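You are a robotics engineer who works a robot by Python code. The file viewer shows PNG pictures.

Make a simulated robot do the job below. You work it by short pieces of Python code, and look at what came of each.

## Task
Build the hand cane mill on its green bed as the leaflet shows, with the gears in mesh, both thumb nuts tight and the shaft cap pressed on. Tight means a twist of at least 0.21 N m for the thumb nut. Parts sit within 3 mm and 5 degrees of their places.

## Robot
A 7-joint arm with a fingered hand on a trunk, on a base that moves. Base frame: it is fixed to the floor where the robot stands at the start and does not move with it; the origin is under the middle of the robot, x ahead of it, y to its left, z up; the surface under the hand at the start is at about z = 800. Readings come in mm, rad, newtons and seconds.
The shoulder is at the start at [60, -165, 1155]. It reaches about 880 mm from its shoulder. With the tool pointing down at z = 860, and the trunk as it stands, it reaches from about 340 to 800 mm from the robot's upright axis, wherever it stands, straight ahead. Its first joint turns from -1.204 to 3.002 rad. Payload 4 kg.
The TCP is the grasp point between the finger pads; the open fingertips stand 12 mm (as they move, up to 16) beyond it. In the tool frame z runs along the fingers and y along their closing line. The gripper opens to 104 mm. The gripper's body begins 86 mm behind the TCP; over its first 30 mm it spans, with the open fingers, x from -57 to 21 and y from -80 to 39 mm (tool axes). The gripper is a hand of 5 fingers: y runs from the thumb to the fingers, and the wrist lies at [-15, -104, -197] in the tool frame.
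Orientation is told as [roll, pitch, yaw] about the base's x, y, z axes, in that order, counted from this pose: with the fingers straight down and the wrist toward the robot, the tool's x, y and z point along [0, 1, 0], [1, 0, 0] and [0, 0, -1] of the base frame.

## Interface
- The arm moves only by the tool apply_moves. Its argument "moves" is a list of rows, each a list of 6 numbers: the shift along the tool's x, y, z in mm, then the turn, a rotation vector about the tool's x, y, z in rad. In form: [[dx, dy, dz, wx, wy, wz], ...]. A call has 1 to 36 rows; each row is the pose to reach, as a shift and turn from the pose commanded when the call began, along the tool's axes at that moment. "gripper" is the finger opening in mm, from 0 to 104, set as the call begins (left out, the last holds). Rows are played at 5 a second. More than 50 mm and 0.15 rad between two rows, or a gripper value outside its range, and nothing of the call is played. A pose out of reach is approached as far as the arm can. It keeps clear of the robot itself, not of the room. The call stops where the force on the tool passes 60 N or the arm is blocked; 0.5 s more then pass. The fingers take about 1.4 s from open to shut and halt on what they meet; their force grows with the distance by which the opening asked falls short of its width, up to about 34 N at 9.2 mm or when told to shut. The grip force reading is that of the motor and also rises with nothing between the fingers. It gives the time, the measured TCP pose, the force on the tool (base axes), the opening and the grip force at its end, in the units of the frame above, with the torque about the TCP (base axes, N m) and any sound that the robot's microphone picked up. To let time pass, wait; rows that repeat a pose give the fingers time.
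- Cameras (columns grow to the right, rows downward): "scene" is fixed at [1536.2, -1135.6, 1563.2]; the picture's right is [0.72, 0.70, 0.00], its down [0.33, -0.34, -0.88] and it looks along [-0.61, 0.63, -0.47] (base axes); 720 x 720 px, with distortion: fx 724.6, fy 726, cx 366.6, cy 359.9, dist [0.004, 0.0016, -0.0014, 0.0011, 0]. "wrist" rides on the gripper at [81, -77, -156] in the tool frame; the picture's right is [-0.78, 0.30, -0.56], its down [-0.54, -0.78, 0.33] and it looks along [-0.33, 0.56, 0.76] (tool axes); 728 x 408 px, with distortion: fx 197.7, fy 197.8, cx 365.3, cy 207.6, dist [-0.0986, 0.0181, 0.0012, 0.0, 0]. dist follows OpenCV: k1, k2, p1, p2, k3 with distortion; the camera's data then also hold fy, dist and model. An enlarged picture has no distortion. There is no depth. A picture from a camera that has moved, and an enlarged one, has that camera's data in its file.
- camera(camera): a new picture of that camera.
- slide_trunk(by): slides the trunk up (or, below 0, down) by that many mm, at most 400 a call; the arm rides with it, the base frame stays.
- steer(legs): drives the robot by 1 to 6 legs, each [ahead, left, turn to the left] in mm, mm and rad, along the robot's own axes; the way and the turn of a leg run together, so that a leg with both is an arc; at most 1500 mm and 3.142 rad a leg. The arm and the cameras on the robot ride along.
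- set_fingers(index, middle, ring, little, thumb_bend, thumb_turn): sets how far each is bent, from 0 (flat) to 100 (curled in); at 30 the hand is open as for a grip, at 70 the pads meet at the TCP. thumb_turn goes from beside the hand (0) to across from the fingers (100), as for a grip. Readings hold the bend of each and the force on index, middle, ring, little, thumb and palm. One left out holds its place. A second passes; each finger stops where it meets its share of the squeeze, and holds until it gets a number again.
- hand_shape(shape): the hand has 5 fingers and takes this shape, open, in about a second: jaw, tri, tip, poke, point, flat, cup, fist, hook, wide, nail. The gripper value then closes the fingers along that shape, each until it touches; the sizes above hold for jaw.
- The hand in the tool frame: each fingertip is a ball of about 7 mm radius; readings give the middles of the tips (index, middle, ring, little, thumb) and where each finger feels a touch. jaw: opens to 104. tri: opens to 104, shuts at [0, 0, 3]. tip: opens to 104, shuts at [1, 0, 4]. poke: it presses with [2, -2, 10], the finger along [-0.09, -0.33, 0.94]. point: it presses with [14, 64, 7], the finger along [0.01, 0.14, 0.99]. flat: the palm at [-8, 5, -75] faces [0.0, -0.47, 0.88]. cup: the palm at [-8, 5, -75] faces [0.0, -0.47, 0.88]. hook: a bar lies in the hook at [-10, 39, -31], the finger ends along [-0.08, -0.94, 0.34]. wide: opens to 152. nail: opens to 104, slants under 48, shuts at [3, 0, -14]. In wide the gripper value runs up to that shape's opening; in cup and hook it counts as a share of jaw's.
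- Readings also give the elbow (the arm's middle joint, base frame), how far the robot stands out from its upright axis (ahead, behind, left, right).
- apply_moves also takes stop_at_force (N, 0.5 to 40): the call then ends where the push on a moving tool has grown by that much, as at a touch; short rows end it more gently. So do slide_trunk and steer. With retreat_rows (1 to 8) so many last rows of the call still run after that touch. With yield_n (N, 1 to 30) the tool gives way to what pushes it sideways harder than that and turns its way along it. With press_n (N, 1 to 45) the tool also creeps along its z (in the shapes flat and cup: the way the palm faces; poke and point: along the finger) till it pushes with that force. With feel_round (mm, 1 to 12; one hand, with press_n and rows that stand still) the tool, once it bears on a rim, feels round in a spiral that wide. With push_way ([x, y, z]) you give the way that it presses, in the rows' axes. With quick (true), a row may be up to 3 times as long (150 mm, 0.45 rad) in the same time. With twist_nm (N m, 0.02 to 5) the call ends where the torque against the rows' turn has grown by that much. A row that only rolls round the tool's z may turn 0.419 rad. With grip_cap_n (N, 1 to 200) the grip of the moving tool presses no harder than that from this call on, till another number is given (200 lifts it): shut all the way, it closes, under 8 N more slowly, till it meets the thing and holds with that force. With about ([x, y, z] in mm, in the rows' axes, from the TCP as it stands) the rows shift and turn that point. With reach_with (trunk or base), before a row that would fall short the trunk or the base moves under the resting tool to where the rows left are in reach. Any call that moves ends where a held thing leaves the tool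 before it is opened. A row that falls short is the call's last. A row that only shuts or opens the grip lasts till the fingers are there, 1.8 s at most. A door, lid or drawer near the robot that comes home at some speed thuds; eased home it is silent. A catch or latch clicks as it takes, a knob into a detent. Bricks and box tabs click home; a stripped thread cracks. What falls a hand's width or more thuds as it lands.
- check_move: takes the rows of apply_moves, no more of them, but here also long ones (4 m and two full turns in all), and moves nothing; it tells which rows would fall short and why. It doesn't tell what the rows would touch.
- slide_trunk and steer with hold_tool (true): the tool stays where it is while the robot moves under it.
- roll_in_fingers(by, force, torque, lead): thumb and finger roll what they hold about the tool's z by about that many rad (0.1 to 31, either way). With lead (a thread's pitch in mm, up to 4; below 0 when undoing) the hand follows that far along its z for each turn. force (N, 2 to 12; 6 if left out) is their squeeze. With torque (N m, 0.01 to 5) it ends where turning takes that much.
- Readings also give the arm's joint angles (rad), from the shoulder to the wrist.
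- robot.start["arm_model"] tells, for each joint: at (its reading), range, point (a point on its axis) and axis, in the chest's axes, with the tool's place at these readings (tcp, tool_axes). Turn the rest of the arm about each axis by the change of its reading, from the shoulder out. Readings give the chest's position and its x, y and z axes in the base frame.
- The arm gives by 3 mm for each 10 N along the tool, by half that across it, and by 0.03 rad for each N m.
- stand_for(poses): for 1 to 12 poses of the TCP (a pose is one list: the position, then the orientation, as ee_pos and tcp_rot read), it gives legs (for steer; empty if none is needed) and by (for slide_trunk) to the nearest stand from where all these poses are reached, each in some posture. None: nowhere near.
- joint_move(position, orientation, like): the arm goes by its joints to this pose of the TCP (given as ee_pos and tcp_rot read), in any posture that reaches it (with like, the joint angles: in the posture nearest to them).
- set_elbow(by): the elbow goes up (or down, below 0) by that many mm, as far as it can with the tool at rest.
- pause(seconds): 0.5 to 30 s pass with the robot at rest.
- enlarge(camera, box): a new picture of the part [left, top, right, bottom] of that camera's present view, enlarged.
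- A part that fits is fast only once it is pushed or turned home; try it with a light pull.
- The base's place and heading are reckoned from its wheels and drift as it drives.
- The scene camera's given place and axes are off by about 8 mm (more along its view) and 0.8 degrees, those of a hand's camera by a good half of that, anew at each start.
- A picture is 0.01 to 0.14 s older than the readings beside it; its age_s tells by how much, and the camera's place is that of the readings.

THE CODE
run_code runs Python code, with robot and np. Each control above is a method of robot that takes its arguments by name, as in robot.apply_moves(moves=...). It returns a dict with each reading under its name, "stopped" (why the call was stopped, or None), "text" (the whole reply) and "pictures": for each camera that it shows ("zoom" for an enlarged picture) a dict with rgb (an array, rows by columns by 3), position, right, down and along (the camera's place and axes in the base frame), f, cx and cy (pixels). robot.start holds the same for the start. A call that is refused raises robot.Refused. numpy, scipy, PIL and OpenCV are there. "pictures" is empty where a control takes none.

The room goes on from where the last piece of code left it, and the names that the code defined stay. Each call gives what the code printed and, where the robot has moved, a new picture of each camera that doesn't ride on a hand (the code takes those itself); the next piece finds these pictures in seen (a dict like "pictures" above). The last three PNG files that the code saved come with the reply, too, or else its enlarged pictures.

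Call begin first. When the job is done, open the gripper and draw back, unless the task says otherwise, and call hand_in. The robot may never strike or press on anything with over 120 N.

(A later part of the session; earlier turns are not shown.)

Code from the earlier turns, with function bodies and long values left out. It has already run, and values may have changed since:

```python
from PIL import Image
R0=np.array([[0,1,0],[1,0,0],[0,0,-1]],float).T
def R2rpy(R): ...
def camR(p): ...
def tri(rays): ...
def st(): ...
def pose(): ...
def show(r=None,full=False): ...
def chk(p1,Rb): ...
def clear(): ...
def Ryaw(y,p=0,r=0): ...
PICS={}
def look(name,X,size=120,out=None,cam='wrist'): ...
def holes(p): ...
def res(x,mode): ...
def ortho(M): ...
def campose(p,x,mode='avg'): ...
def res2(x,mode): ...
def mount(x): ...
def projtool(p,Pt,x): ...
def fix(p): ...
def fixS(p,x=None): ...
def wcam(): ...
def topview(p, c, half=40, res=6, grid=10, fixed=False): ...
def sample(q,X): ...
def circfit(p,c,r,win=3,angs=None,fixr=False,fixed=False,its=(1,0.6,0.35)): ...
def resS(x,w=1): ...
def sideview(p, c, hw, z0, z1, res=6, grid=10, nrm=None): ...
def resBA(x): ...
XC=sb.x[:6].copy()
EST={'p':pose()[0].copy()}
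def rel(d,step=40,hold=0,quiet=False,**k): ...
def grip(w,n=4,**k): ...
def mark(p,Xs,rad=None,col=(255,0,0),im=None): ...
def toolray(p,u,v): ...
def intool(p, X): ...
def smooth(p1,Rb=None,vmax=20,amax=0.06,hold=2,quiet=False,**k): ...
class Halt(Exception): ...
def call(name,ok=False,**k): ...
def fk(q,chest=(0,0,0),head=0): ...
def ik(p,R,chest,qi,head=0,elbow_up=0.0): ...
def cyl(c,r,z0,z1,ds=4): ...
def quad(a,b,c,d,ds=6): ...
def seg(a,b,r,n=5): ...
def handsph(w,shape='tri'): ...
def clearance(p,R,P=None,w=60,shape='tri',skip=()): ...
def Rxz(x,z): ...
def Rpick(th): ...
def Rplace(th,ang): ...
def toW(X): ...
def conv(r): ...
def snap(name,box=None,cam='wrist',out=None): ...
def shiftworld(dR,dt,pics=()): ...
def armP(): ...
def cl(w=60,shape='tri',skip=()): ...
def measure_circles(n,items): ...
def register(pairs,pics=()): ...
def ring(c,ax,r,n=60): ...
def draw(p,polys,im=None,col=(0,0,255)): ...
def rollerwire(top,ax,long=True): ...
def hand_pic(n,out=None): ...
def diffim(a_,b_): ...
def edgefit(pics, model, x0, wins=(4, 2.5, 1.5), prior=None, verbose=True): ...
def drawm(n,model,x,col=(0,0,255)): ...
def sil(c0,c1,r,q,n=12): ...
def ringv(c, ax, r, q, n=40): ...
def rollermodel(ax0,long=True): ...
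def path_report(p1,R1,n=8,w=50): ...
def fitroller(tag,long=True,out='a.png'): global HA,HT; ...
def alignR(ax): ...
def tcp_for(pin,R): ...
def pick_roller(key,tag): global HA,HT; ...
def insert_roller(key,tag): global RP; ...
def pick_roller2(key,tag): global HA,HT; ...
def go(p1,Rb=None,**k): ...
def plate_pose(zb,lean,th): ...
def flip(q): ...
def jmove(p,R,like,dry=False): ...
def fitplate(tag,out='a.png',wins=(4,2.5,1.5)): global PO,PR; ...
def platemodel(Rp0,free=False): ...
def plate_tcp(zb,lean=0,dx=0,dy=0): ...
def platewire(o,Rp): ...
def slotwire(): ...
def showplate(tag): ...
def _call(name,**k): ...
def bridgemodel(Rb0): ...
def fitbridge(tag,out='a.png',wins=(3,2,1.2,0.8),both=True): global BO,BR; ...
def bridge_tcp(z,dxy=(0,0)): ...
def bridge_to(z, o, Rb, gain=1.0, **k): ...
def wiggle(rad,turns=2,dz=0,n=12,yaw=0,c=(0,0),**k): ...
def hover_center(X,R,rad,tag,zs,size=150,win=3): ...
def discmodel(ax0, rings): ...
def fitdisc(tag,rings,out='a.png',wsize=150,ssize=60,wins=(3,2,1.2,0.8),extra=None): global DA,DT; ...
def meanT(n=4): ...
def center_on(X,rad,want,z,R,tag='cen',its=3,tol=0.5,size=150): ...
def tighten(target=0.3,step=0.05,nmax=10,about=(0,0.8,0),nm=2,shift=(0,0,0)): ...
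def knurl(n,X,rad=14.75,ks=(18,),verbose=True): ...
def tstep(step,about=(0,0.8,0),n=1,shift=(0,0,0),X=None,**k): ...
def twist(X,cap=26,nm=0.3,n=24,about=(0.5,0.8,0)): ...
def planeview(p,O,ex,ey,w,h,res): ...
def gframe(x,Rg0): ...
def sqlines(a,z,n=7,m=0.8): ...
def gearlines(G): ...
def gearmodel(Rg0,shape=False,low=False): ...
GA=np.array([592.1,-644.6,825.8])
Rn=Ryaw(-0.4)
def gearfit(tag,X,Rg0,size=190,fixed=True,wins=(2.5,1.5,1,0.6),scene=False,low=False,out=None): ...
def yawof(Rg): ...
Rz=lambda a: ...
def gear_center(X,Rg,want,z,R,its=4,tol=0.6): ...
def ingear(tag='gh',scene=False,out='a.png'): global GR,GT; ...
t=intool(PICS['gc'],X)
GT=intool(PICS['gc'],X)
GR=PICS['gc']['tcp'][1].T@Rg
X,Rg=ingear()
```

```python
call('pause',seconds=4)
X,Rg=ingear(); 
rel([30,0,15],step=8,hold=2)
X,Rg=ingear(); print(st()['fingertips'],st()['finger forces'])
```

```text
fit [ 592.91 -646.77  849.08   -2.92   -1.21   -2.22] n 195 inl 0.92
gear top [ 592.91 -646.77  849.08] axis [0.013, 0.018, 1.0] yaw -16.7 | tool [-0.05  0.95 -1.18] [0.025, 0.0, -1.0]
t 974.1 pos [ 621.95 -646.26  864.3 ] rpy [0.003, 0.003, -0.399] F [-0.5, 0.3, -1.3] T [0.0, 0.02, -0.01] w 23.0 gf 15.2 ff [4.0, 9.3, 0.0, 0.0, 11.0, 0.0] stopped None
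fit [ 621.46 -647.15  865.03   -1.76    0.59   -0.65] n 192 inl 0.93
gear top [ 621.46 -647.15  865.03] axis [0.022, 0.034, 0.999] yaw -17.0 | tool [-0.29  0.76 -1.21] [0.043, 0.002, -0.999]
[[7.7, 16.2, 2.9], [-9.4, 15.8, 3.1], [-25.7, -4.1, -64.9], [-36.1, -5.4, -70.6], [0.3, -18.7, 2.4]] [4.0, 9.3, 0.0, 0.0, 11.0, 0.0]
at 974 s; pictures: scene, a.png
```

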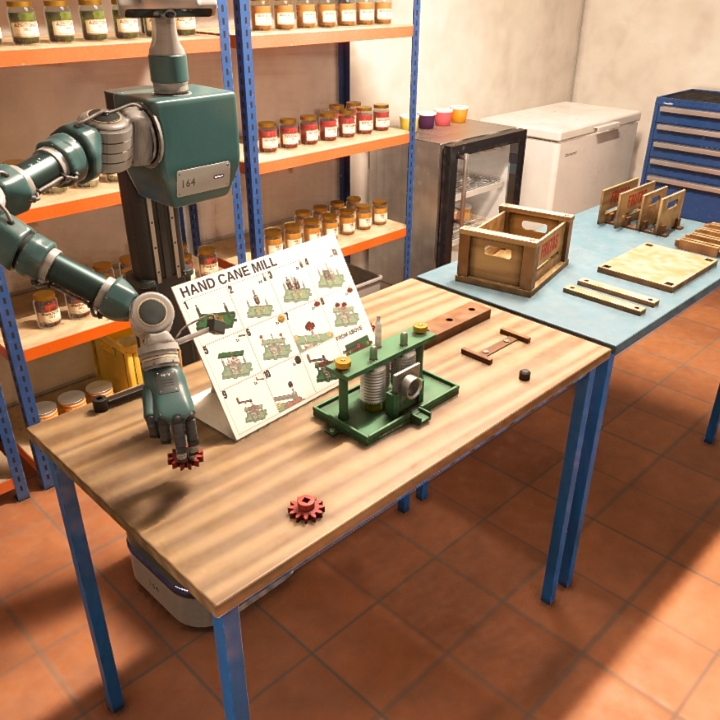

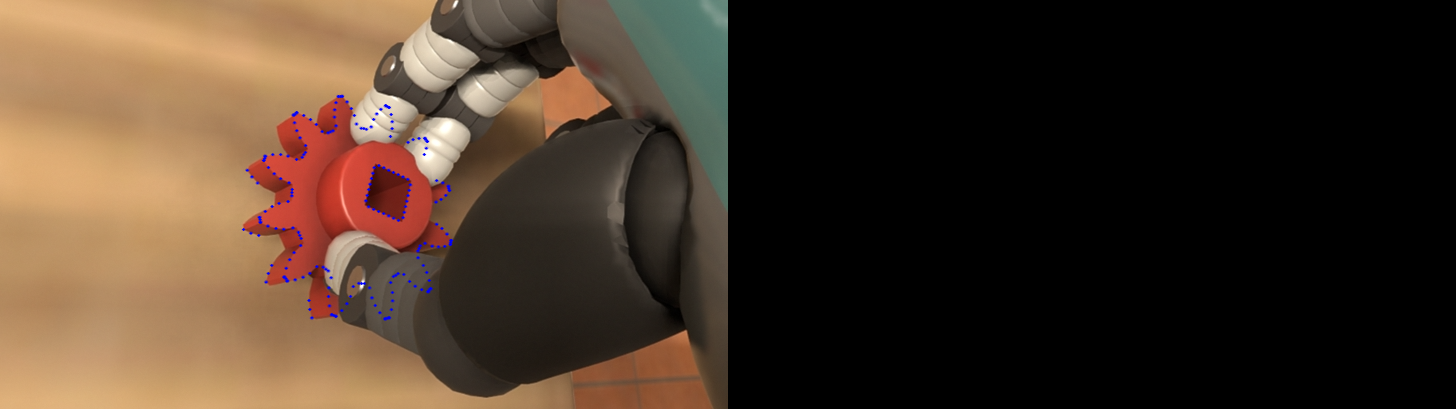

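```python
def gear_target(X,yaw):
    Rg=Rz(yaw); R=Rg@GR.T; return np.array(X)-R@GT, R
smooth([680,-590,960],Rn,vmax=14,quiet=True); print(st()['finger forces'],st()['width'])
smooth([680,-400,1035],Ryaw(-0.5),vmax=14,quiet=True); X,Rg=ingear()
pT,RT=gear_target([658.6,-228.0,1035],np.radians(-32.1)); print(pT,R2rpy(RT))
smooth(pT,RT,vmax=12)
X,Rg=ingear(scene=False)
look('b',[658.6,-228,1000],80,cam='scene',out='b.png');
```

```text
[3.7, 8.8, 0.0, 0.0, 11.3, 0.1] 22.1
fit [ 681.01 -400.14 1036.28   -0.41   -0.15    4.05] n 195 inl 0.95
gear top [ 681.01 -400.14 1036.28] axis [0.025, 0.039, 0.999] yaw -20.2 | tool [ 0.77  0.75 -0.68] [0.047, -0.001, -0.999]
[ 657.55 -228.07 1034.29] [ 0.05  0.   -0.71]
t 988.0 pos [ 658.85 -227.44 1033.  ] rpy [0.047, 0.002, -0.71] F [-0.3, 0.1, -2.1] T [-0.02, 0.03, -0.01] w 22.4 gf 15.2 ff [4.0, 8.6, 0.1, 0.1, 11.2, 0.0] stopped None
  err 1.94 0.0041 fore 222 elbow [502.0, -491.0, 1268.0] q [1.534, 0.115, -1.677, 1.55, -2.168, 1.789, -0.986] chest 1280.8999999999999
fit [ 658.88 -227.62 1033.78    0.09    0.26   -0.28] n 200 inl 0.92
gear top [ 658.88 -227.62 1033.78] axis [0.002, -0.003, 1.0] yaw -32.5 | tool [ 0.83  0.79 -0.68] [0.048, 0.0, -0.999]
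at 988 s; pictures: scene, a.png, b.png
```

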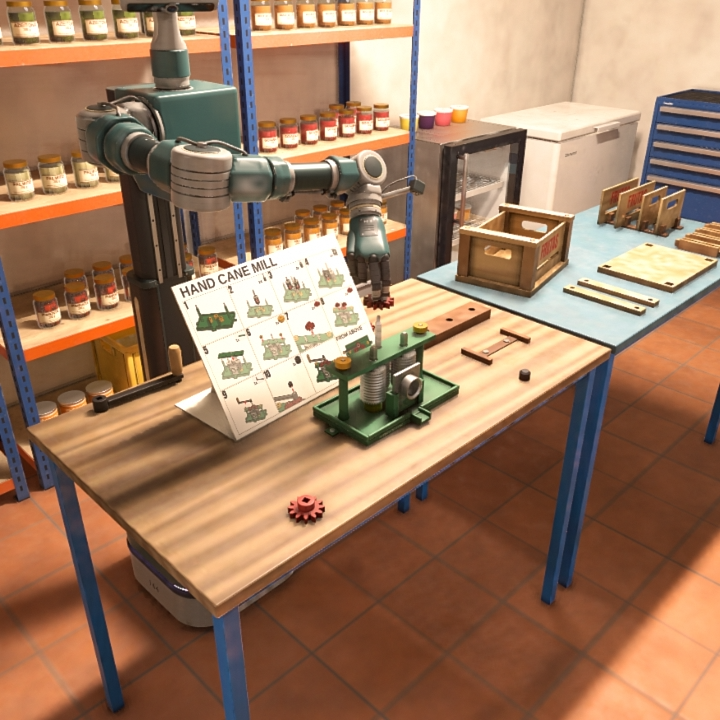

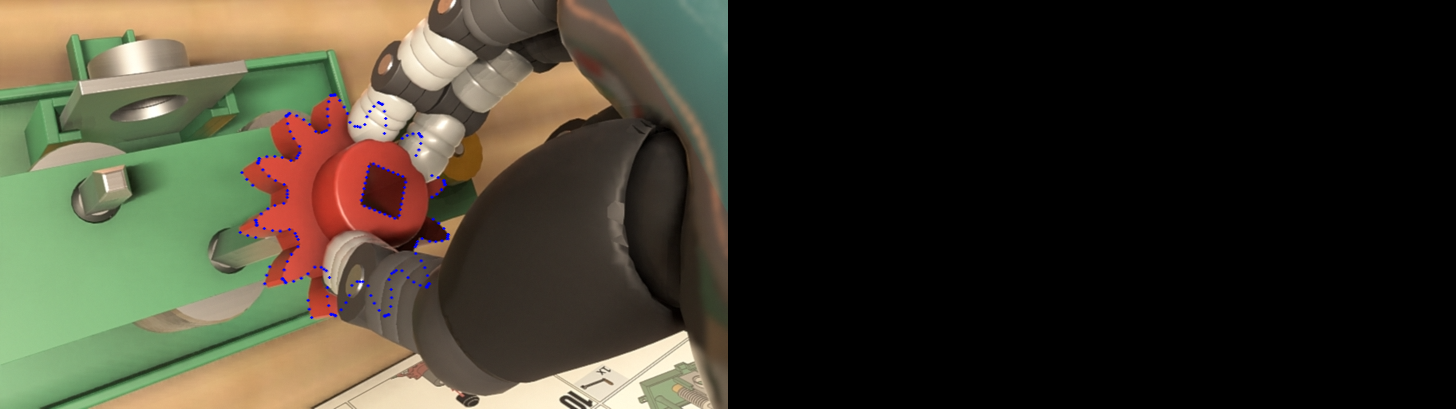

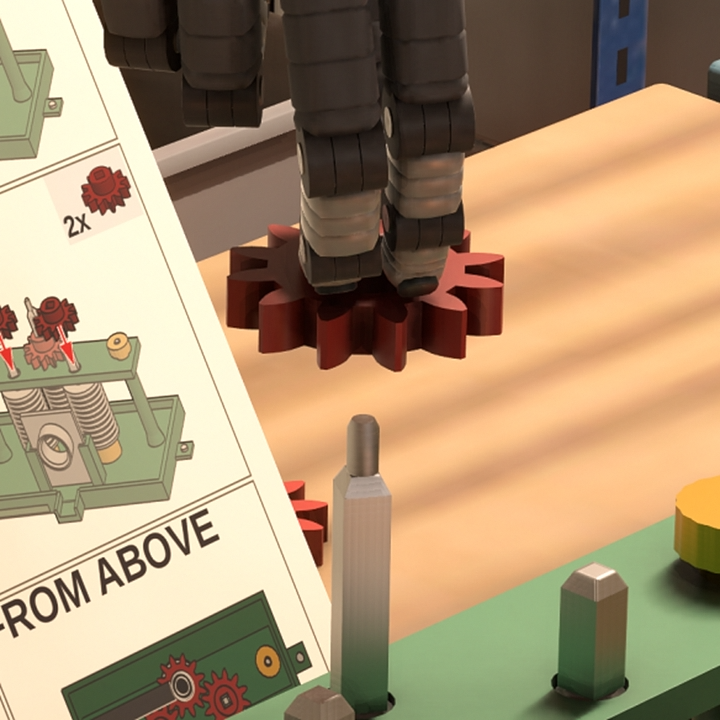

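```python
Fb=meanT(2)[1]; print(Fb)
rel([-0.2,-0.3,-18],step=3,hold=1,stop_at_force=2.5)
X,Rg=ingear(); 
d=np.array([658.6,-228.0])-X[:2]; print(d)
rel(np.r_[d*0.7,-12],step=1,hold=1,stop_at_force=2.5); print(meanT(1)[1]-Fb)
X,Rg=ingear()
look('b',[658.6,-228,985],80,cam='scene',out='b.png');
```

```text
[-0.09  0.12 -1.76]
t 990.9 pos [ 658.45 -227.24 1014.  ] rpy [0.05, 0.002, -0.709] F [0.7, -0.6, -1.5] T [0.0, -0.02, -0.01] w 22.9 gf 15.1 ff [3.3, 9.0, 0.0, 0.0, 11.1, 0.0] stopped None
fit [ 658.27 -228.13 1014.58    0.15    1.02    1.17] n 201 inl 0.94
gear top [ 658.27 -228.13 1014.58] axis [0.008, -0.01, 1.0] yaw -31.8 | tool [ 0.43  0.89 -0.58] [0.048, 0.01, -0.999]
[0.33 0.13]
t 994.2 pos [ 658.45 -227.34 1003.2 ] rpy [0.048, 0.002, -0.708] F [0.3, -0.5, -1.3] T [0.0, 0.01, 0.01] w 21.7 gf 15.0 ff [3.3, 9.3, 0.1, 0.1, 11.4, 0.1] stopped None
[ 0.48 -0.26  0.27]
fit [ 659.16 -226.9  1004.23   -0.41    0.26   -4.44] n 197 inl 0.91
gear top [ 659.16 -226.9  1004.23] axis [0.013, -0.005, 1.0] yaw -34.2 | tool [ 1.23  1.03 -0.67] [0.053, 0.011, -0.999]
at 995 s; pictures: scene, a.png, b.png
```

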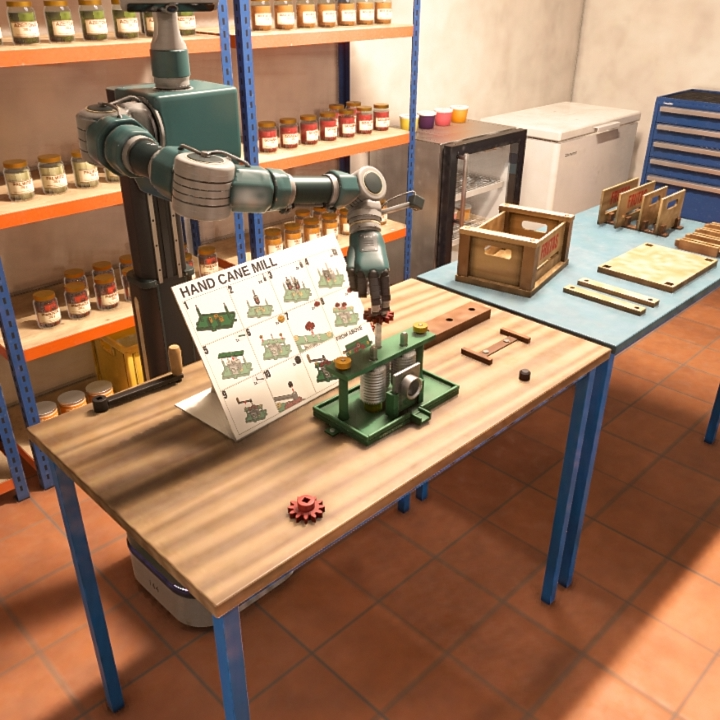

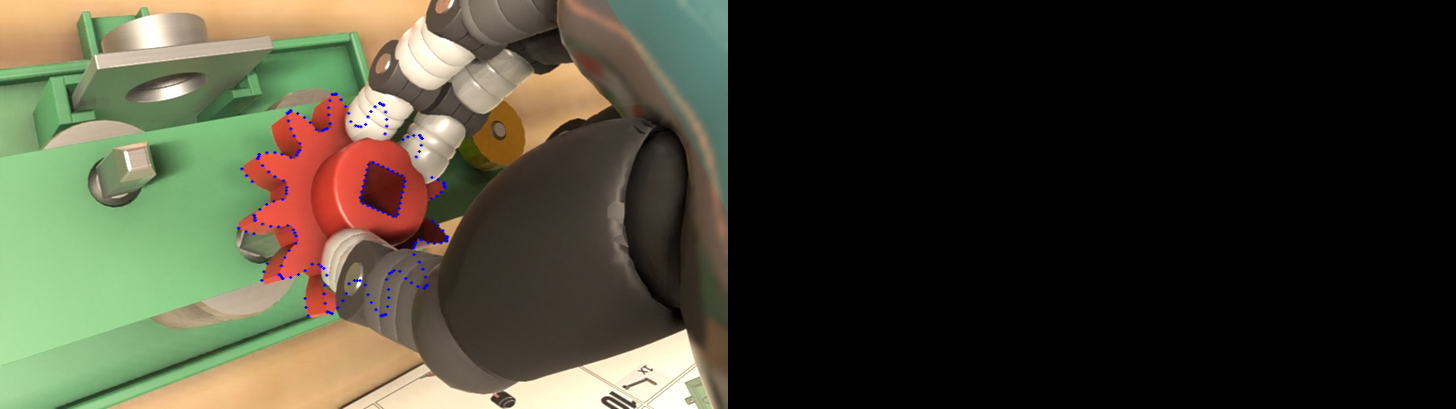

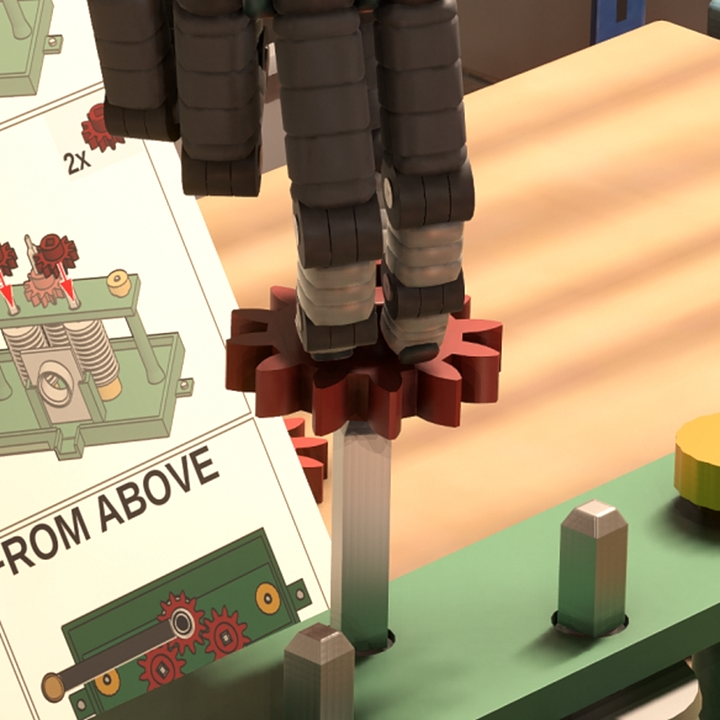

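```python
def lower(total,stage=5,Fb=None,stop=3.0,step=0.8,gain=0.4):
    done=0
    while done<total-1e-6:
        dz=min(stage,total-done); r=rel([0,0,-dz],step=step,stop_at_force=stop,quiet=True); done+=dz
        T,F=meanT(1); F=F-Fb; print(pose()[0],F.round(2),'Tz',T[2],bool(r['stopped']))
        if np.linalg.norm(F[:2])>0.8: rel(np.r_[np.clip(F[:2]*gain,-1,1),0],hold=1,quiet=True)
        if r['stopped'] and F[2]>1.5: return True
    return False
rel([-0.3,-0.6,0],hold=1,quiet=True)
lower(25,5,Fb)
X,Rg=ingear()
look('b',[658.6,-228,965],80,cam='scene',out='b.png');
```

```text
[ 657.36 -229.15  997.3 ] [ 0.06 -0.16 -0.35] Tz 0.0 False
[ 658.66 -229.34  993.6 ] [-0.05 -0.3   0.1 ] Tz 0.01 False
[ 657.56 -229.55  987.7 ] [ 1.14 -0.2   0.06] Tz -0.01 False
[ 658.35 -227.24  982.7 ] [ 0.61 -0.7  -0.15] Tz -0.02 False
[ 658.56 -229.24  977.2 ] [ 0.21 -0.4   0.06] Tz 0.0 False
fit [ 659.08 -228.89  977.73    1.6     0.39    0.37] n 204 inl 0.94
gear top [ 659.08 -228.89  977.73] axis [0.006, -0.02, 1.0] yaw -34.0 | tool [ 0.6   0.86 -0.74] [0.038, 0.015, -0.999]
at 1007 s; pictures: scene, a.png, b.png
```

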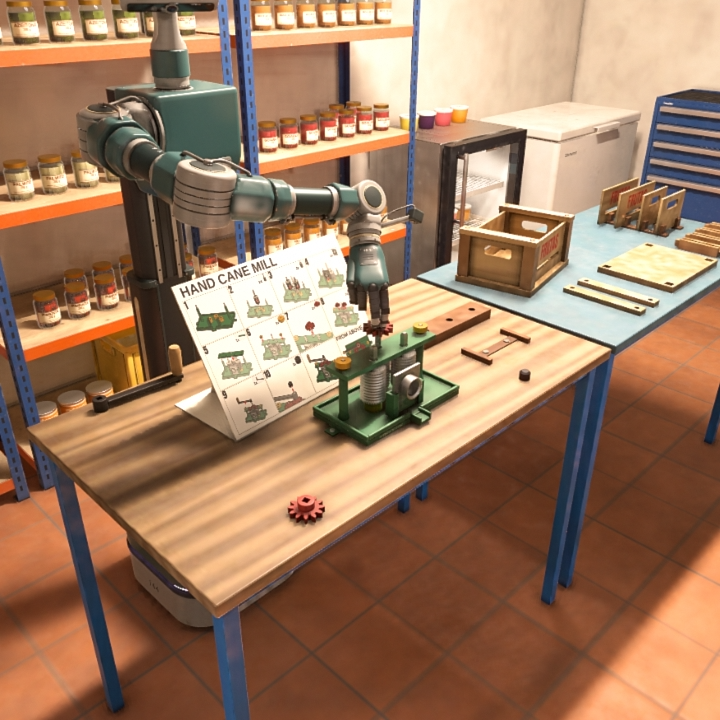

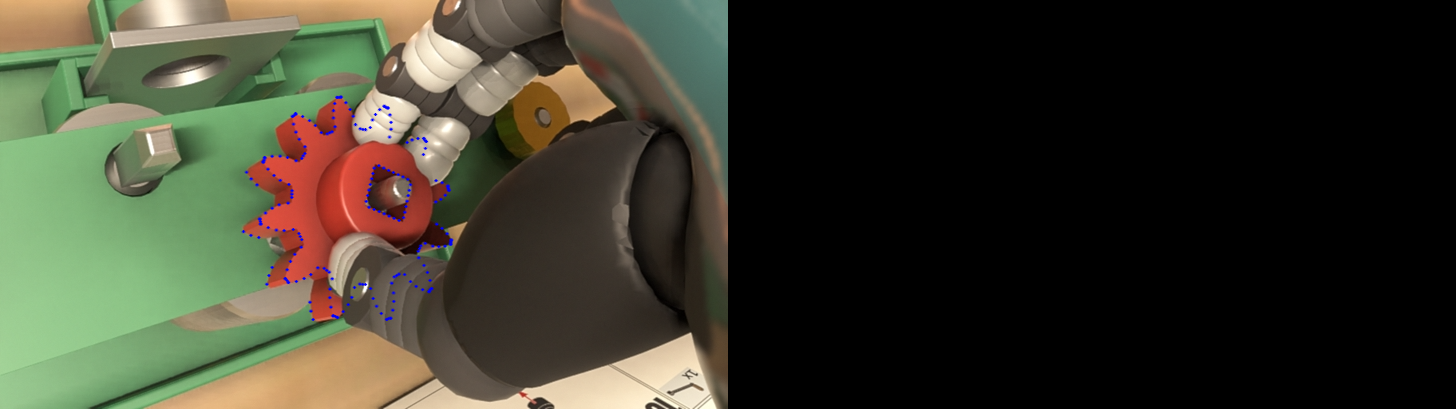

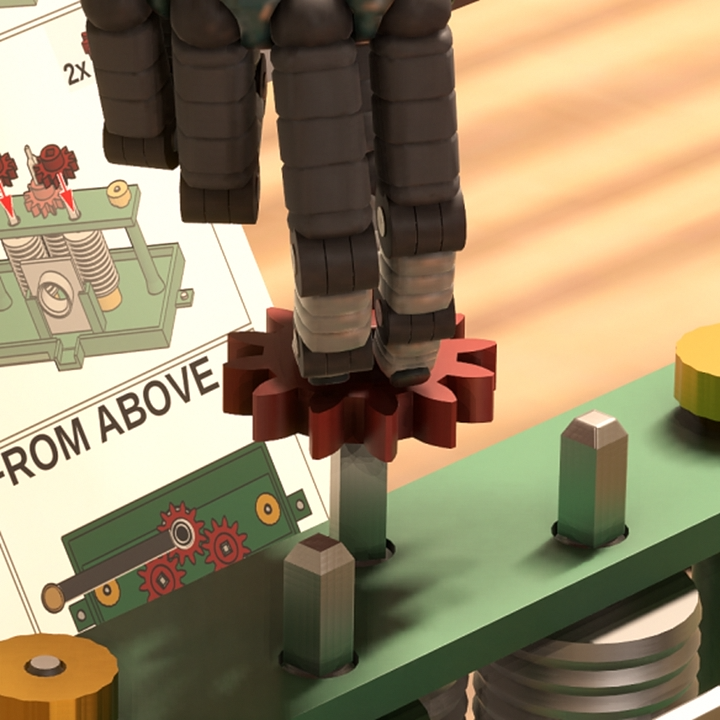

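```python
lower(7,7,Fb)
def turn_about(ang,pt,n=None,hold=2,**k):
    pp,RR=pose(); n=n or int(max(2,np.ceil(abs(ang)/0.04))); w=RR.T@np.array([0,0,ang])
    rows=[[0,0,0]+list(w*(i+1)/n) for i in range(n)]
    r=call('apply_moves',moves=rows+[rows[-1]]*hold,about=list(pt),**k); show(); return r
turn_about(np.radians(40),GT,twist_nm=0.15)
print(meanT(1)); X,Rg=ingear()
p=look('rsq',[658.6,-228,972],70); Image.fromarray(topview(p,[658.6,-228,971.5],15,20,5)).save('b.png')
```

```text
[ 658.16 -228.44  970.9 ] [0.95 0.9  0.11] Tz 0.02 False
t 1014.5 pos [ 660.46 -228.83  970.3 ] rpy [0.05, 0.0, -0.015] F [1.0, -1.0, -1.1] T [-0.03, 0.01, -0.02] w 22.9 gf 15.4 ff [3.9, 10.0, 0.0, 0.1, 11.1, 0.0] stopped None
(array([-0.03, -0.02, -0.03]), array([ 0.66, -0.89, -1.45]))
fit [ 659.7  -227.51  971.67   -1.91   -0.86   -7.21] n 201 inl 0.93
gear top [ 659.7  -227.51  971.67] axis [0.004, 0.004, 1.0] yaw 1.7 | tool [ 1.38  0.64 -0.87] [0.055, 0.003, -0.998]
at 1015 s; pictures: scene, a.png, b.png
```

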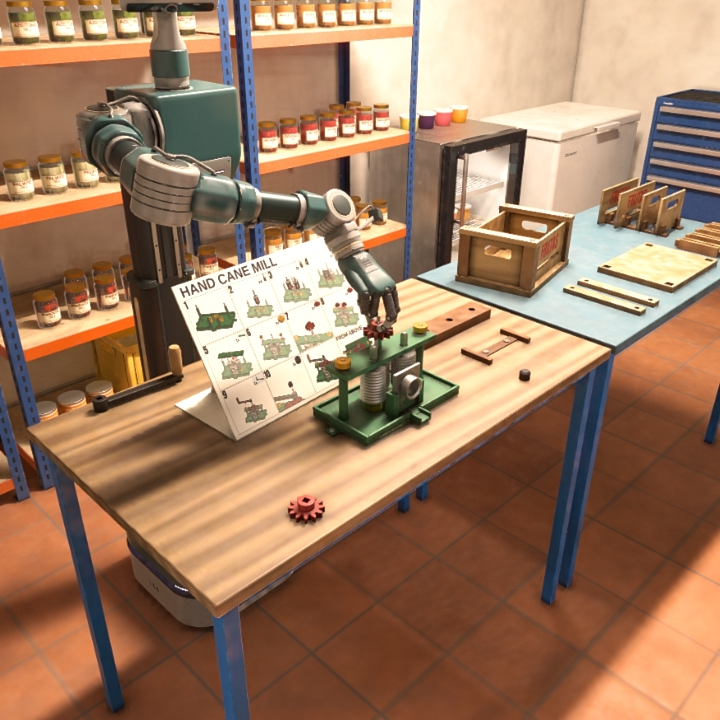

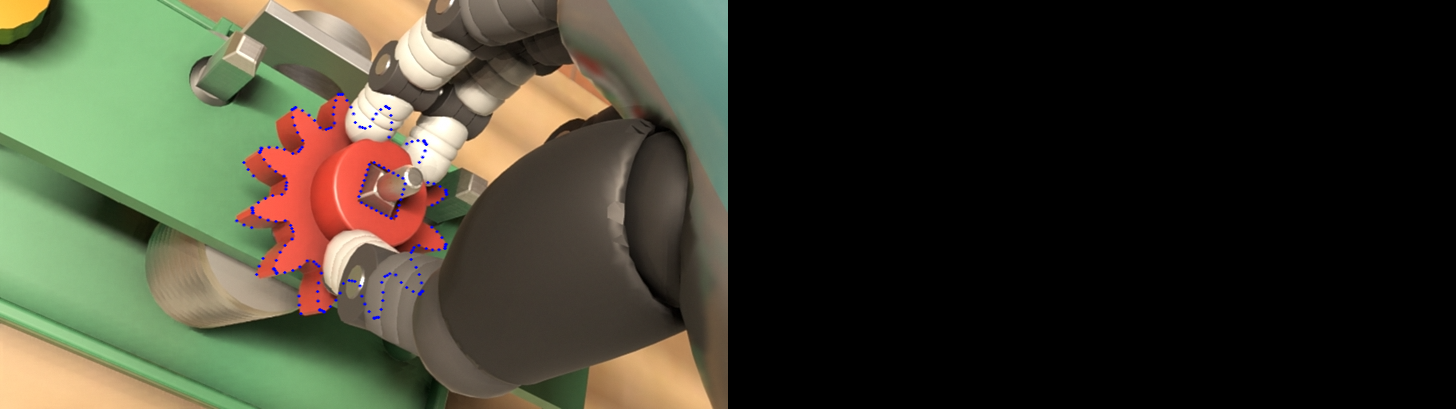

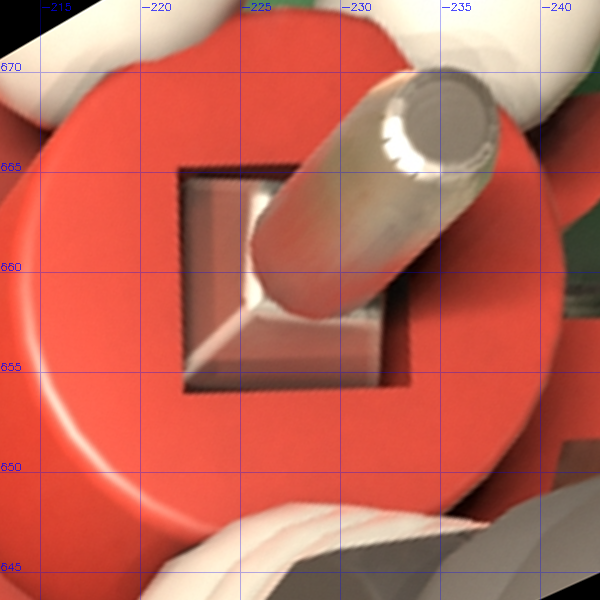

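```python
lower(22,7.5,Fb,step=1.0)
lower(9,4.5,Fb,step=0.6)
X,Rg=ingear(); print(st()['finger forces'])
look('b',[658.6,-228,940],80,cam='scene',out='b.png');
```

```text
t 1016.2 pos [ 659.95 -228.23  969.8 ] rpy [0.052, 0.001, -0.015] F [-0.9, -0.2, -1.1] T [-0.06, 0.03, -0.03] w 22.9 gf 14.8 ff [3.8, 8.8, 0.0, 0.1, 11.8, 0.1] stopped stopped in row 3: the force on the tool changed by as much as was asked; the commanded pose now lies on the row's line, as far along as the tool got
[ 659.06 -229.34  971.5 ] [-0.57  0.65 -0.04] Tz -0.04 True
t 1018.4 pos [ 659.16 -228.74  970.5 ] rpy [0.052, 0.001, -0.015] F [-0.7, -0.7, -1.1] T [-0.01, -0.02, -0.07] w 22.9 gf 15.1 ff [5.1, 9.6, 0.0, 0.0, 12.2, 0.1] stopped stopped in row 3: the force on the tool changed by as much as was asked; the commanded pose now lies on the row's line, as far along as the tool got
[ 658.96 -228.74  970.6 ] [-0.61 -0.73  0.62] Tz -0.03 True
[ 659.46 -228.33  964.4 ] [-1.17  0.39  0.98] Tz -0.01 False
[ 658.26 -228.74  959.  ] [ 2.18 -0.1   0.76] Tz 0.02 False
[ 659.97 -230.33  955.5 ] [0.67 1.53 1.23] Tz -0.03 False
fit [ 659.75 -228.01  956.28    0.94    0.66    0.94] n 196 inl 0.93
gear top [ 659.75 -228.01  956.28] axis [0.012, -0.004, 1.0] yaw 2.2 | tool [ 1.43  0.66 -1.23] [0.047, 0.011, -0.999]
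[5.0, 9.3, 0.0, 0.0, 11.6, 0.1]
at 1028 s; pictures: scene, a.png, b.png
```

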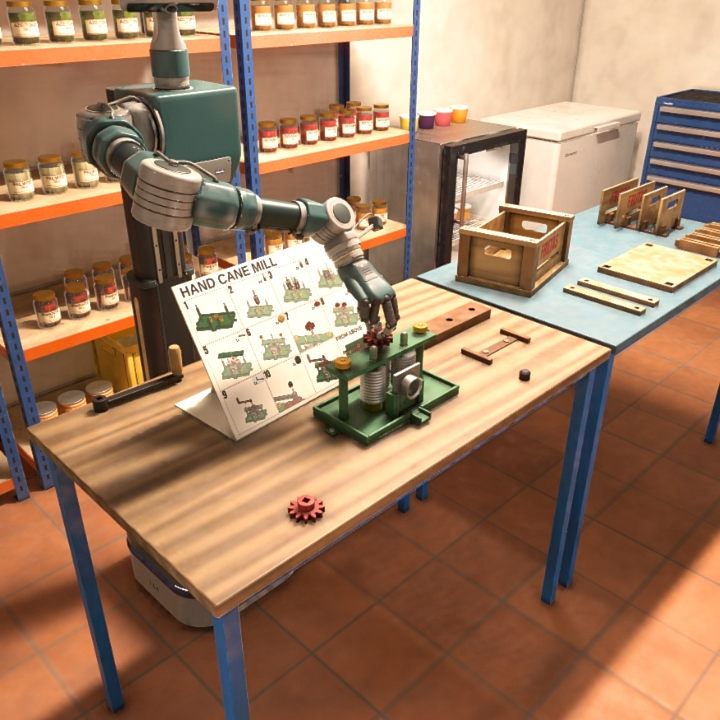

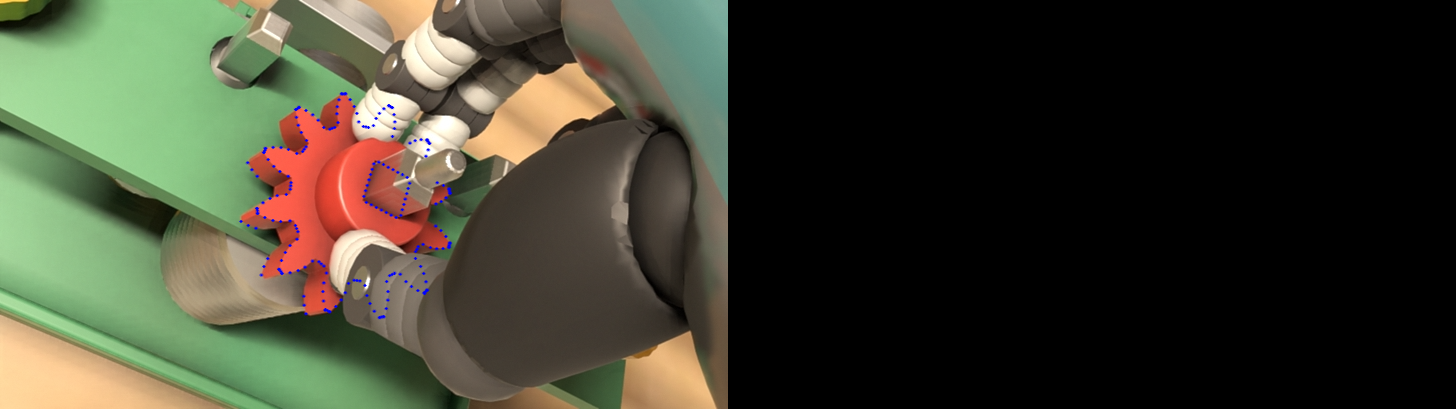

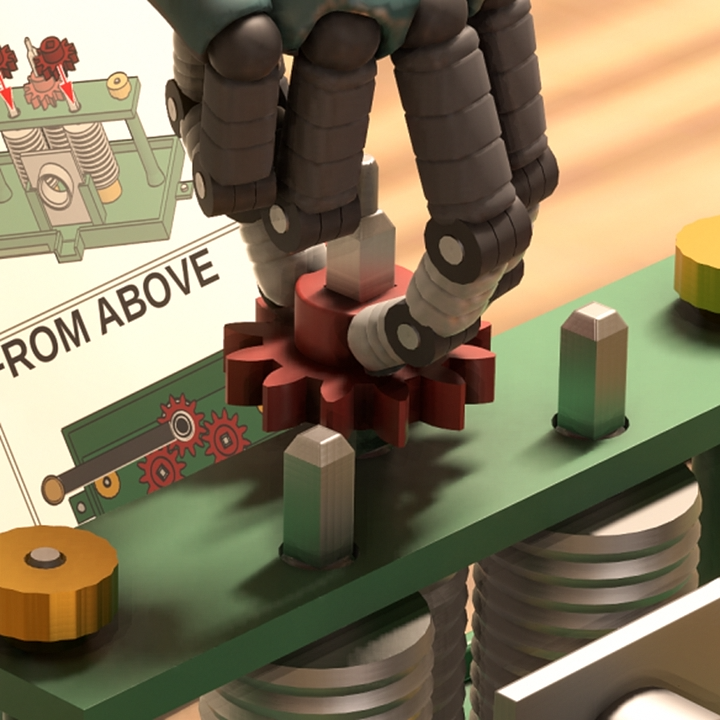

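```python
for i in range(4):
    if lower(4.5,4.5,Fb,step=0.7,stop=4,gain=0.25) and pose()[0][2]<946: break
    if pose()[0][2]<942: break
X,Rg=ingear(); print(st()['finger forces'])
look('b',[658.6,-228,940],80,cam='scene',out='b.png');
```

```text
[ 659.15 -227.34  950.9 ] [-0.07  0.03  0.08] Tz -0.03 False
[ 661.26 -228.72  946.5 ] [-0.81 -0.14  0.13] Tz 0.02 False
[ 660.36 -228.93  942.9 ] [ 0.2  -1.28  1.87] Tz 0.01 False
t 1037.3 pos [ 660.56 -229.23  942.6 ] rpy [0.053, 0.003, -0.014] F [-1.6, 0.2, 1.2] T [-0.02, -0.01, 0.0] w 23.6 gf 15.4 ff [4.9, 8.2, 0.0, 0.0, 12.7, 0.1] stopped stopped in row 6: the force on the tool changed by as much as was asked; the commanded pose now lies on the row's line, as far along as the tool got
[ 659.26 -228.84  942.8 ] [-0.5   0.55  0.86] Tz -0.01 True
fit [ 659.14 -228.43  943.84   -0.75   -0.86   -3.  ] n 190 inl 0.96
gear top [ 659.14 -228.43  943.84] axis [0.005, 0.001, 1.0] yaw 0.6 | tool [ 1.44  0.49 -1.06] [0.054, 0.002, -0.999]
[5.3, 8.5, 0.0, 0.0, 12.0, 0.0]
at 1038 s; pictures: scene, a.png, b.png
```

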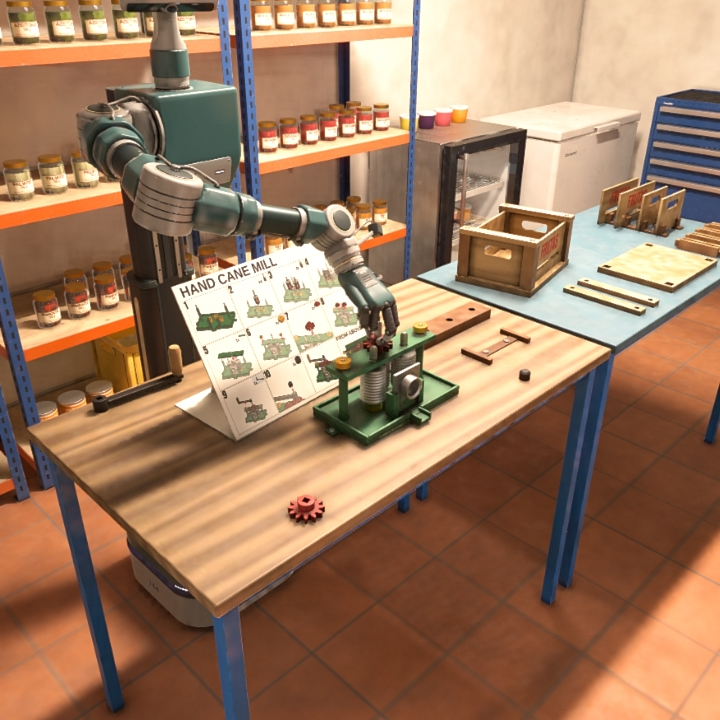

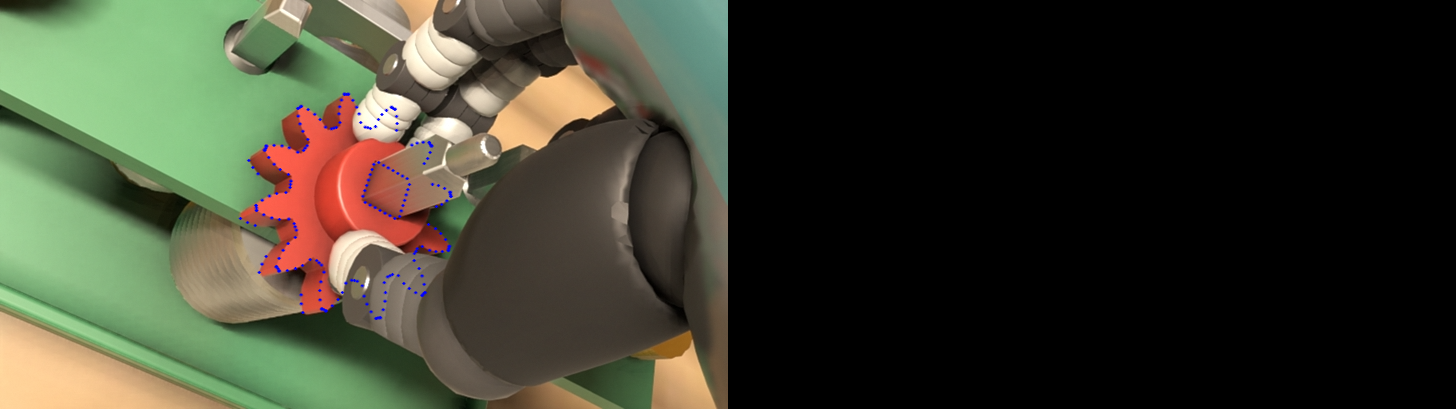

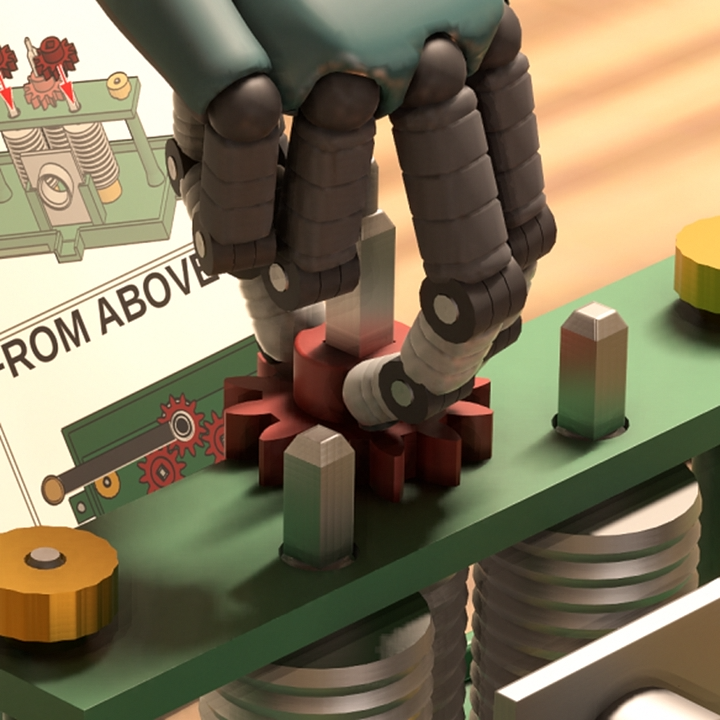

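```python
grip(42,5,grip_cap_n=200); EST['p']=pose()[0].copy()
r=rel([0,0,75],step=6,stop_at_force=3); assert not r['stopped']
smooth([690,-260,1030],R0,vmax=15,quiet=True)
G1,Rg1=gearfit('g1',[658.8,-228.3,944],Rz(0),size=140,out='a.png'); print(G1,np.degrees(yawof(Rg1)))
GB=np.array([824.5,-558.2,825])
Rb=Ryaw(-0.3)
print(chk([824,-558,824],Rb))
smooth([790,-520,1000],Rb,vmax=25,quiet=True)
smooth([824,-558,890],Rb,vmax=20)
p=look('gb0',GB-[0,0,10],140); Image.fromarray(topview(p,GB,35,8,10)).save('b.png')
```

```text
t 1039.9 pos [ 659.56 -229.03  942.3 ] rpy [0.053, 0.003, -0.014] F [0.1, 0.6, -0.5] T [0.0, -0.02, 0.04] w 42.5 gf 0.1 ff [0.0, 0.1, 0.0, 0.0, 0.1, 0.0] stopped None
  tips [[8.4, 27.4, 4.2], [-8.6, 28.2, 3.7], [-25.0, -7.3, -56.4], [-35.8, -7.3, -61.9], [0.3, -29.3, 2.7]]
t 1043.4 pos [ 658.56 -229.24 1018.  ] rpy [0.053, 0.003, -0.014] F [0.5, 0.6, -1.5] T [-0.03, 0.01, -0.03] w 42.5 gf 0.2 ff [0.0, 0.0, 0.1, 0.0, 0.0, 0.0] stopped None
fit [ 659.95 -228.67  944.05   -0.02   -0.      1.08] n 219 inl 0.99
[ 659.95 -228.67  944.05] 0.6202400487231442
every row is in reach
fingertips at the last pose, as now bent (base frame): [[843.0, -559.0, 820.0], [839.0, -576.0, 820.0], [801.0, -581.0, 881.0], [796.0, -591.0, 887.0], [787.0, -550.0, 821.0]]
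t 1051.5 pos [ 824.22 -557.96  889.7 ] rpy [-0.001, 0.003, -0.297] F [-0.6, 0.2, -0.1] T [-0.04, -0.05, 0.02] w 42.5 gf 0.0 ff [0.0, 0.0, 0.0, 0.0, 0.1, 0.1] stopped None
  err 0.37 0.0043 fore 187 elbow [447.0, -655.0, 1218.0] q [1.37, 0.627, -1.843, 1.073, -2.187, 0.777, -1.97] chest 1281.5999999999997
at 1052 s; pictures: scene, a.png, b.png
```

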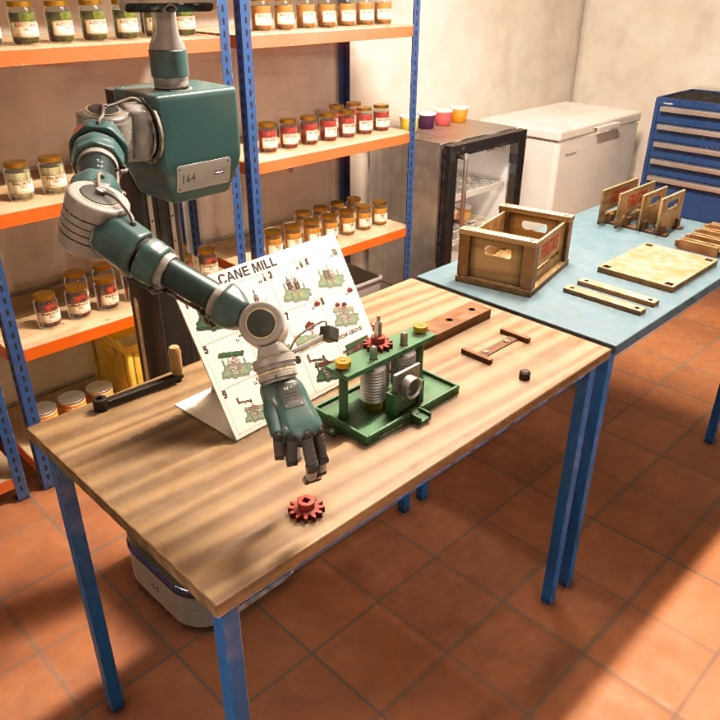

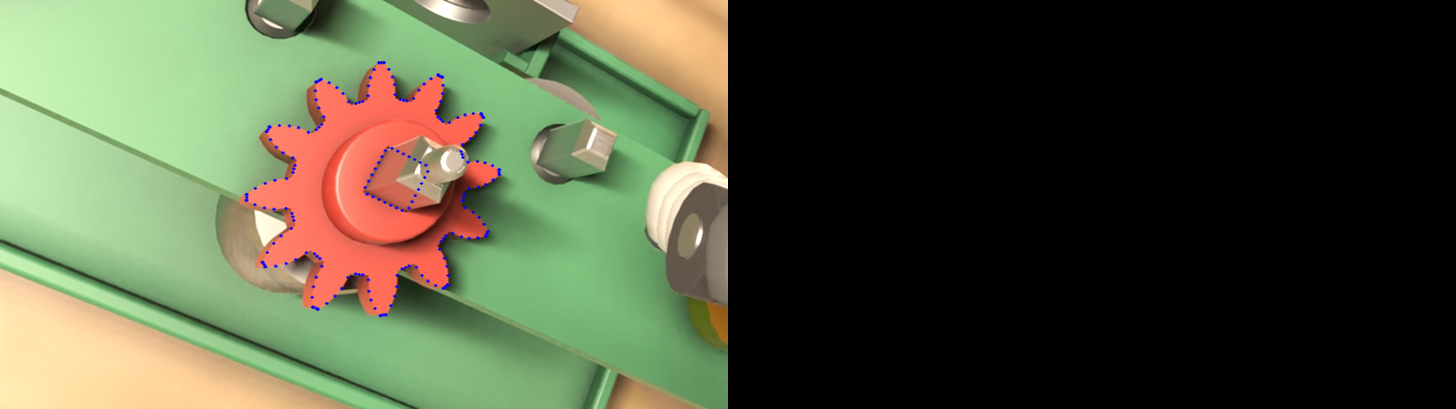

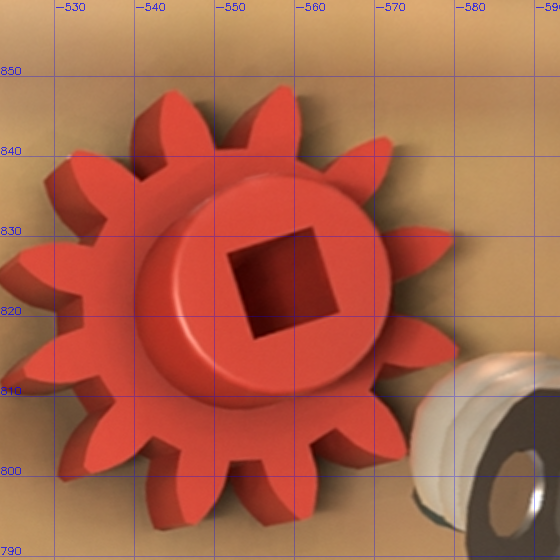

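```python
Rb=Ryaw(0.4)
print(chk([824,-558,824],Rb))
smooth([824,-558.5,870],Rb,vmax=15); print(cl(42,'tri',skip=('gearB',)))
grip(44,2)
X,Rg=gear_center([824.2,-558.5,825],Rz(np.radians(17.6)),(0,0.8),838,Rb,its=2)
X,Rg=gear_center(X,Rg,(0,0.8),X[2]+2,Rb,its=3); print(clear())
```

```text
would fall short: row 8, 9, 10 (row 8: joint 7 at its end (1 is at the shoulder); short by 4.0 mm and 0.052 rad; another posture of the arm reaches the last pose; with reach_with the robot looks for a place from which the rows are in reach)
fingertips at the last pose, as now bent (base frame): [[837.0, -540.0, 821.0], [845.0, -556.0, 821.0], [818.0, -584.0, 881.0], [822.0, -594.0, 887.0], [789.0, -569.0, 822.0]]
NOTE: ['out of reach, approached as far as the arm can: row 15 (row 15: joint 7 at its end (1 is at the shoulder); short by 3.0 mm and 0.07 rad)']
t 1055.3 pos [ 822.82 -557.47  875.  ] rpy [-0.004, 0.0, 0.24] F [0.5, 0.1, -0.1] T [-0.04, 0.05, -0.02] w 42.5 gf 0.1 ff [0.0, 0.1, 0.0, 0.1, 0.0, 0.0] stopped None
  err 5.24 0.1601 fore 192 elbow [439.0, -667.0, 1210.0] q [1.335, 0.658, -1.836, 0.951, -1.6, 0.485, -2.978] chest 1281.4999999999998
{'table': (61, 'hand'), 'leaf': (144, 'upper'), 'bridge': (161, 'cam')}
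t 1055.9 pos [ 822.92 -557.67  875.  ] rpy [-0.004, 0.001, 0.24] F [-1.2, -0.1, 0.3] T [0.03, 0.01, 0.0] w 44.4 gf 0.0 ff [0.1, 0.0, 0.1, 0.0, 0.0, 0.0] stopped None
  tips [[8.7, 27.7, 4.1], [-8.8, 29.7, 3.9], [-25.0, -7.3, -56.4], [-35.8, -7.3, -61.9], [-0.2, -29.9, 2.9]]
fit [ 824.34 -559.81  824.31    0.03    0.02    0.06] n 214 inl 1.0
[ 824.34 -559.81  824.31] 17.6 tool [-1.12  1.26 50.79] d [  0.71  -0.98 -37.  ]
NOTE: ['out of reach, approached as far as the arm can: row 2 (row 2: joint 7 at its end (1 is at the shoulder); short by 4.0 mm and 0.017 rad)']
t 1056.8 pos [ 822.63 -558.57  874.8 ] rpy [-0.01, -0.006, 0.25] F [-0.3, 0.9, -0.5] T [0.01, 0.0, -0.01] w 44.4 gf 0.1 ff [0.0, 0.0, 0.0, 0.0, 0.1, 0.0] stopped None
  err 36.81 0.1505 fore 192 elbow [440.0, -668.0, 1210.0] q [1.333, 0.66, -1.838, 0.956, -1.606, 0.476, -2.983] chest 1281.4999999999998
t: 1056.8
ee_pos: [814.3, -558.7, 874.8]
tcp_rot: [-0.01, -0.006, 0.244]
force: [-0.3, 0.9, -0.5]
ft_torque: [0.01, 0.0, -0.01]
width: 44.4
gripper_force: 0.1
shape: tri
bend: [54.0, 53.0, 95.0, 96.0, 52.0, 100.0]
finger forces: [0.0, 0.0, 0.0, 0.0, 0.1, 0.0]
fingertips: [[8.7, 27.7, 4.1], [-8.8, 29.7, 3.9], [-25.0, -7.3, -56.4], [-35.8, -7.3, -61.9], [-0.2, -29.9, 2.9]]
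joint angles: [1.333, 0.66, -1.838, 0.956, -1.606, 0.476, -2.983]
elbow: [430.8, -665.5, 1209.8]
out of reach, approached as far as the arm can: row 2 (row 2: joint 7 at its end (1 is at the shoulder); short by 4.0 mm and 0.017 rad)
joints allow a turn about the tool's z of: [0.0, 0.0]
trunk travel left (down, up): [-776.0, 134.0]
robot x, y, heading: [93.5, -310.1, 0.016]
stands out: [784.0, 240.0, 240.0, 432.0]
chest position: [98.0, -316.0, 1281.5]
chest axes: [[0.9999, 0.0157, -0.0032], [-0.0157, 0.9999, 0.003], [0.0033, -0.0029, 1.0]]
Traceback (most recent call last):
  File "code156", line 5, in <module>
    X,Rg=gear_center([824.2,-558.5,825],Rz(np.radians(17.6)),(0,0.8),838,Rb,its=2)
         ~~~~~~~~~~~^^^^^^^^^^^^^^^^^^^^^^^^^^^^^^^^^^^^^^^^^^^^^^^^^^^^^^^^^^^^^^
  File "code144", line 17, in gear_center
    EST['p']=pp.copy(); r=go(pp+d*(1 if np.linalg.norm(d)>3 else 0.7),R,step=3,stop_at_force=3,quiet=True)
                          ~~^^^^^^^^^^^^^^^^^^^^^^^^^^^^^^^^^^^^^^^^^^^^^^^^^^^^^^^^^^^^^^^^^^^^^^^^^^^^^^
  File "code55", line 5, in go
    if not r['stopped'] and np.linalg.norm(pose()[0]-np.array(p1))>8 and not any(x in k for x in ('press_n','yield_n')): print(r['text']); raise Halt('fell short')
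                                                                                                                                           ^^^^^^^^^^^^^^^^^^^^^^^^
Halt: fell short
at 1057 s; pictures: scene, a.png
```

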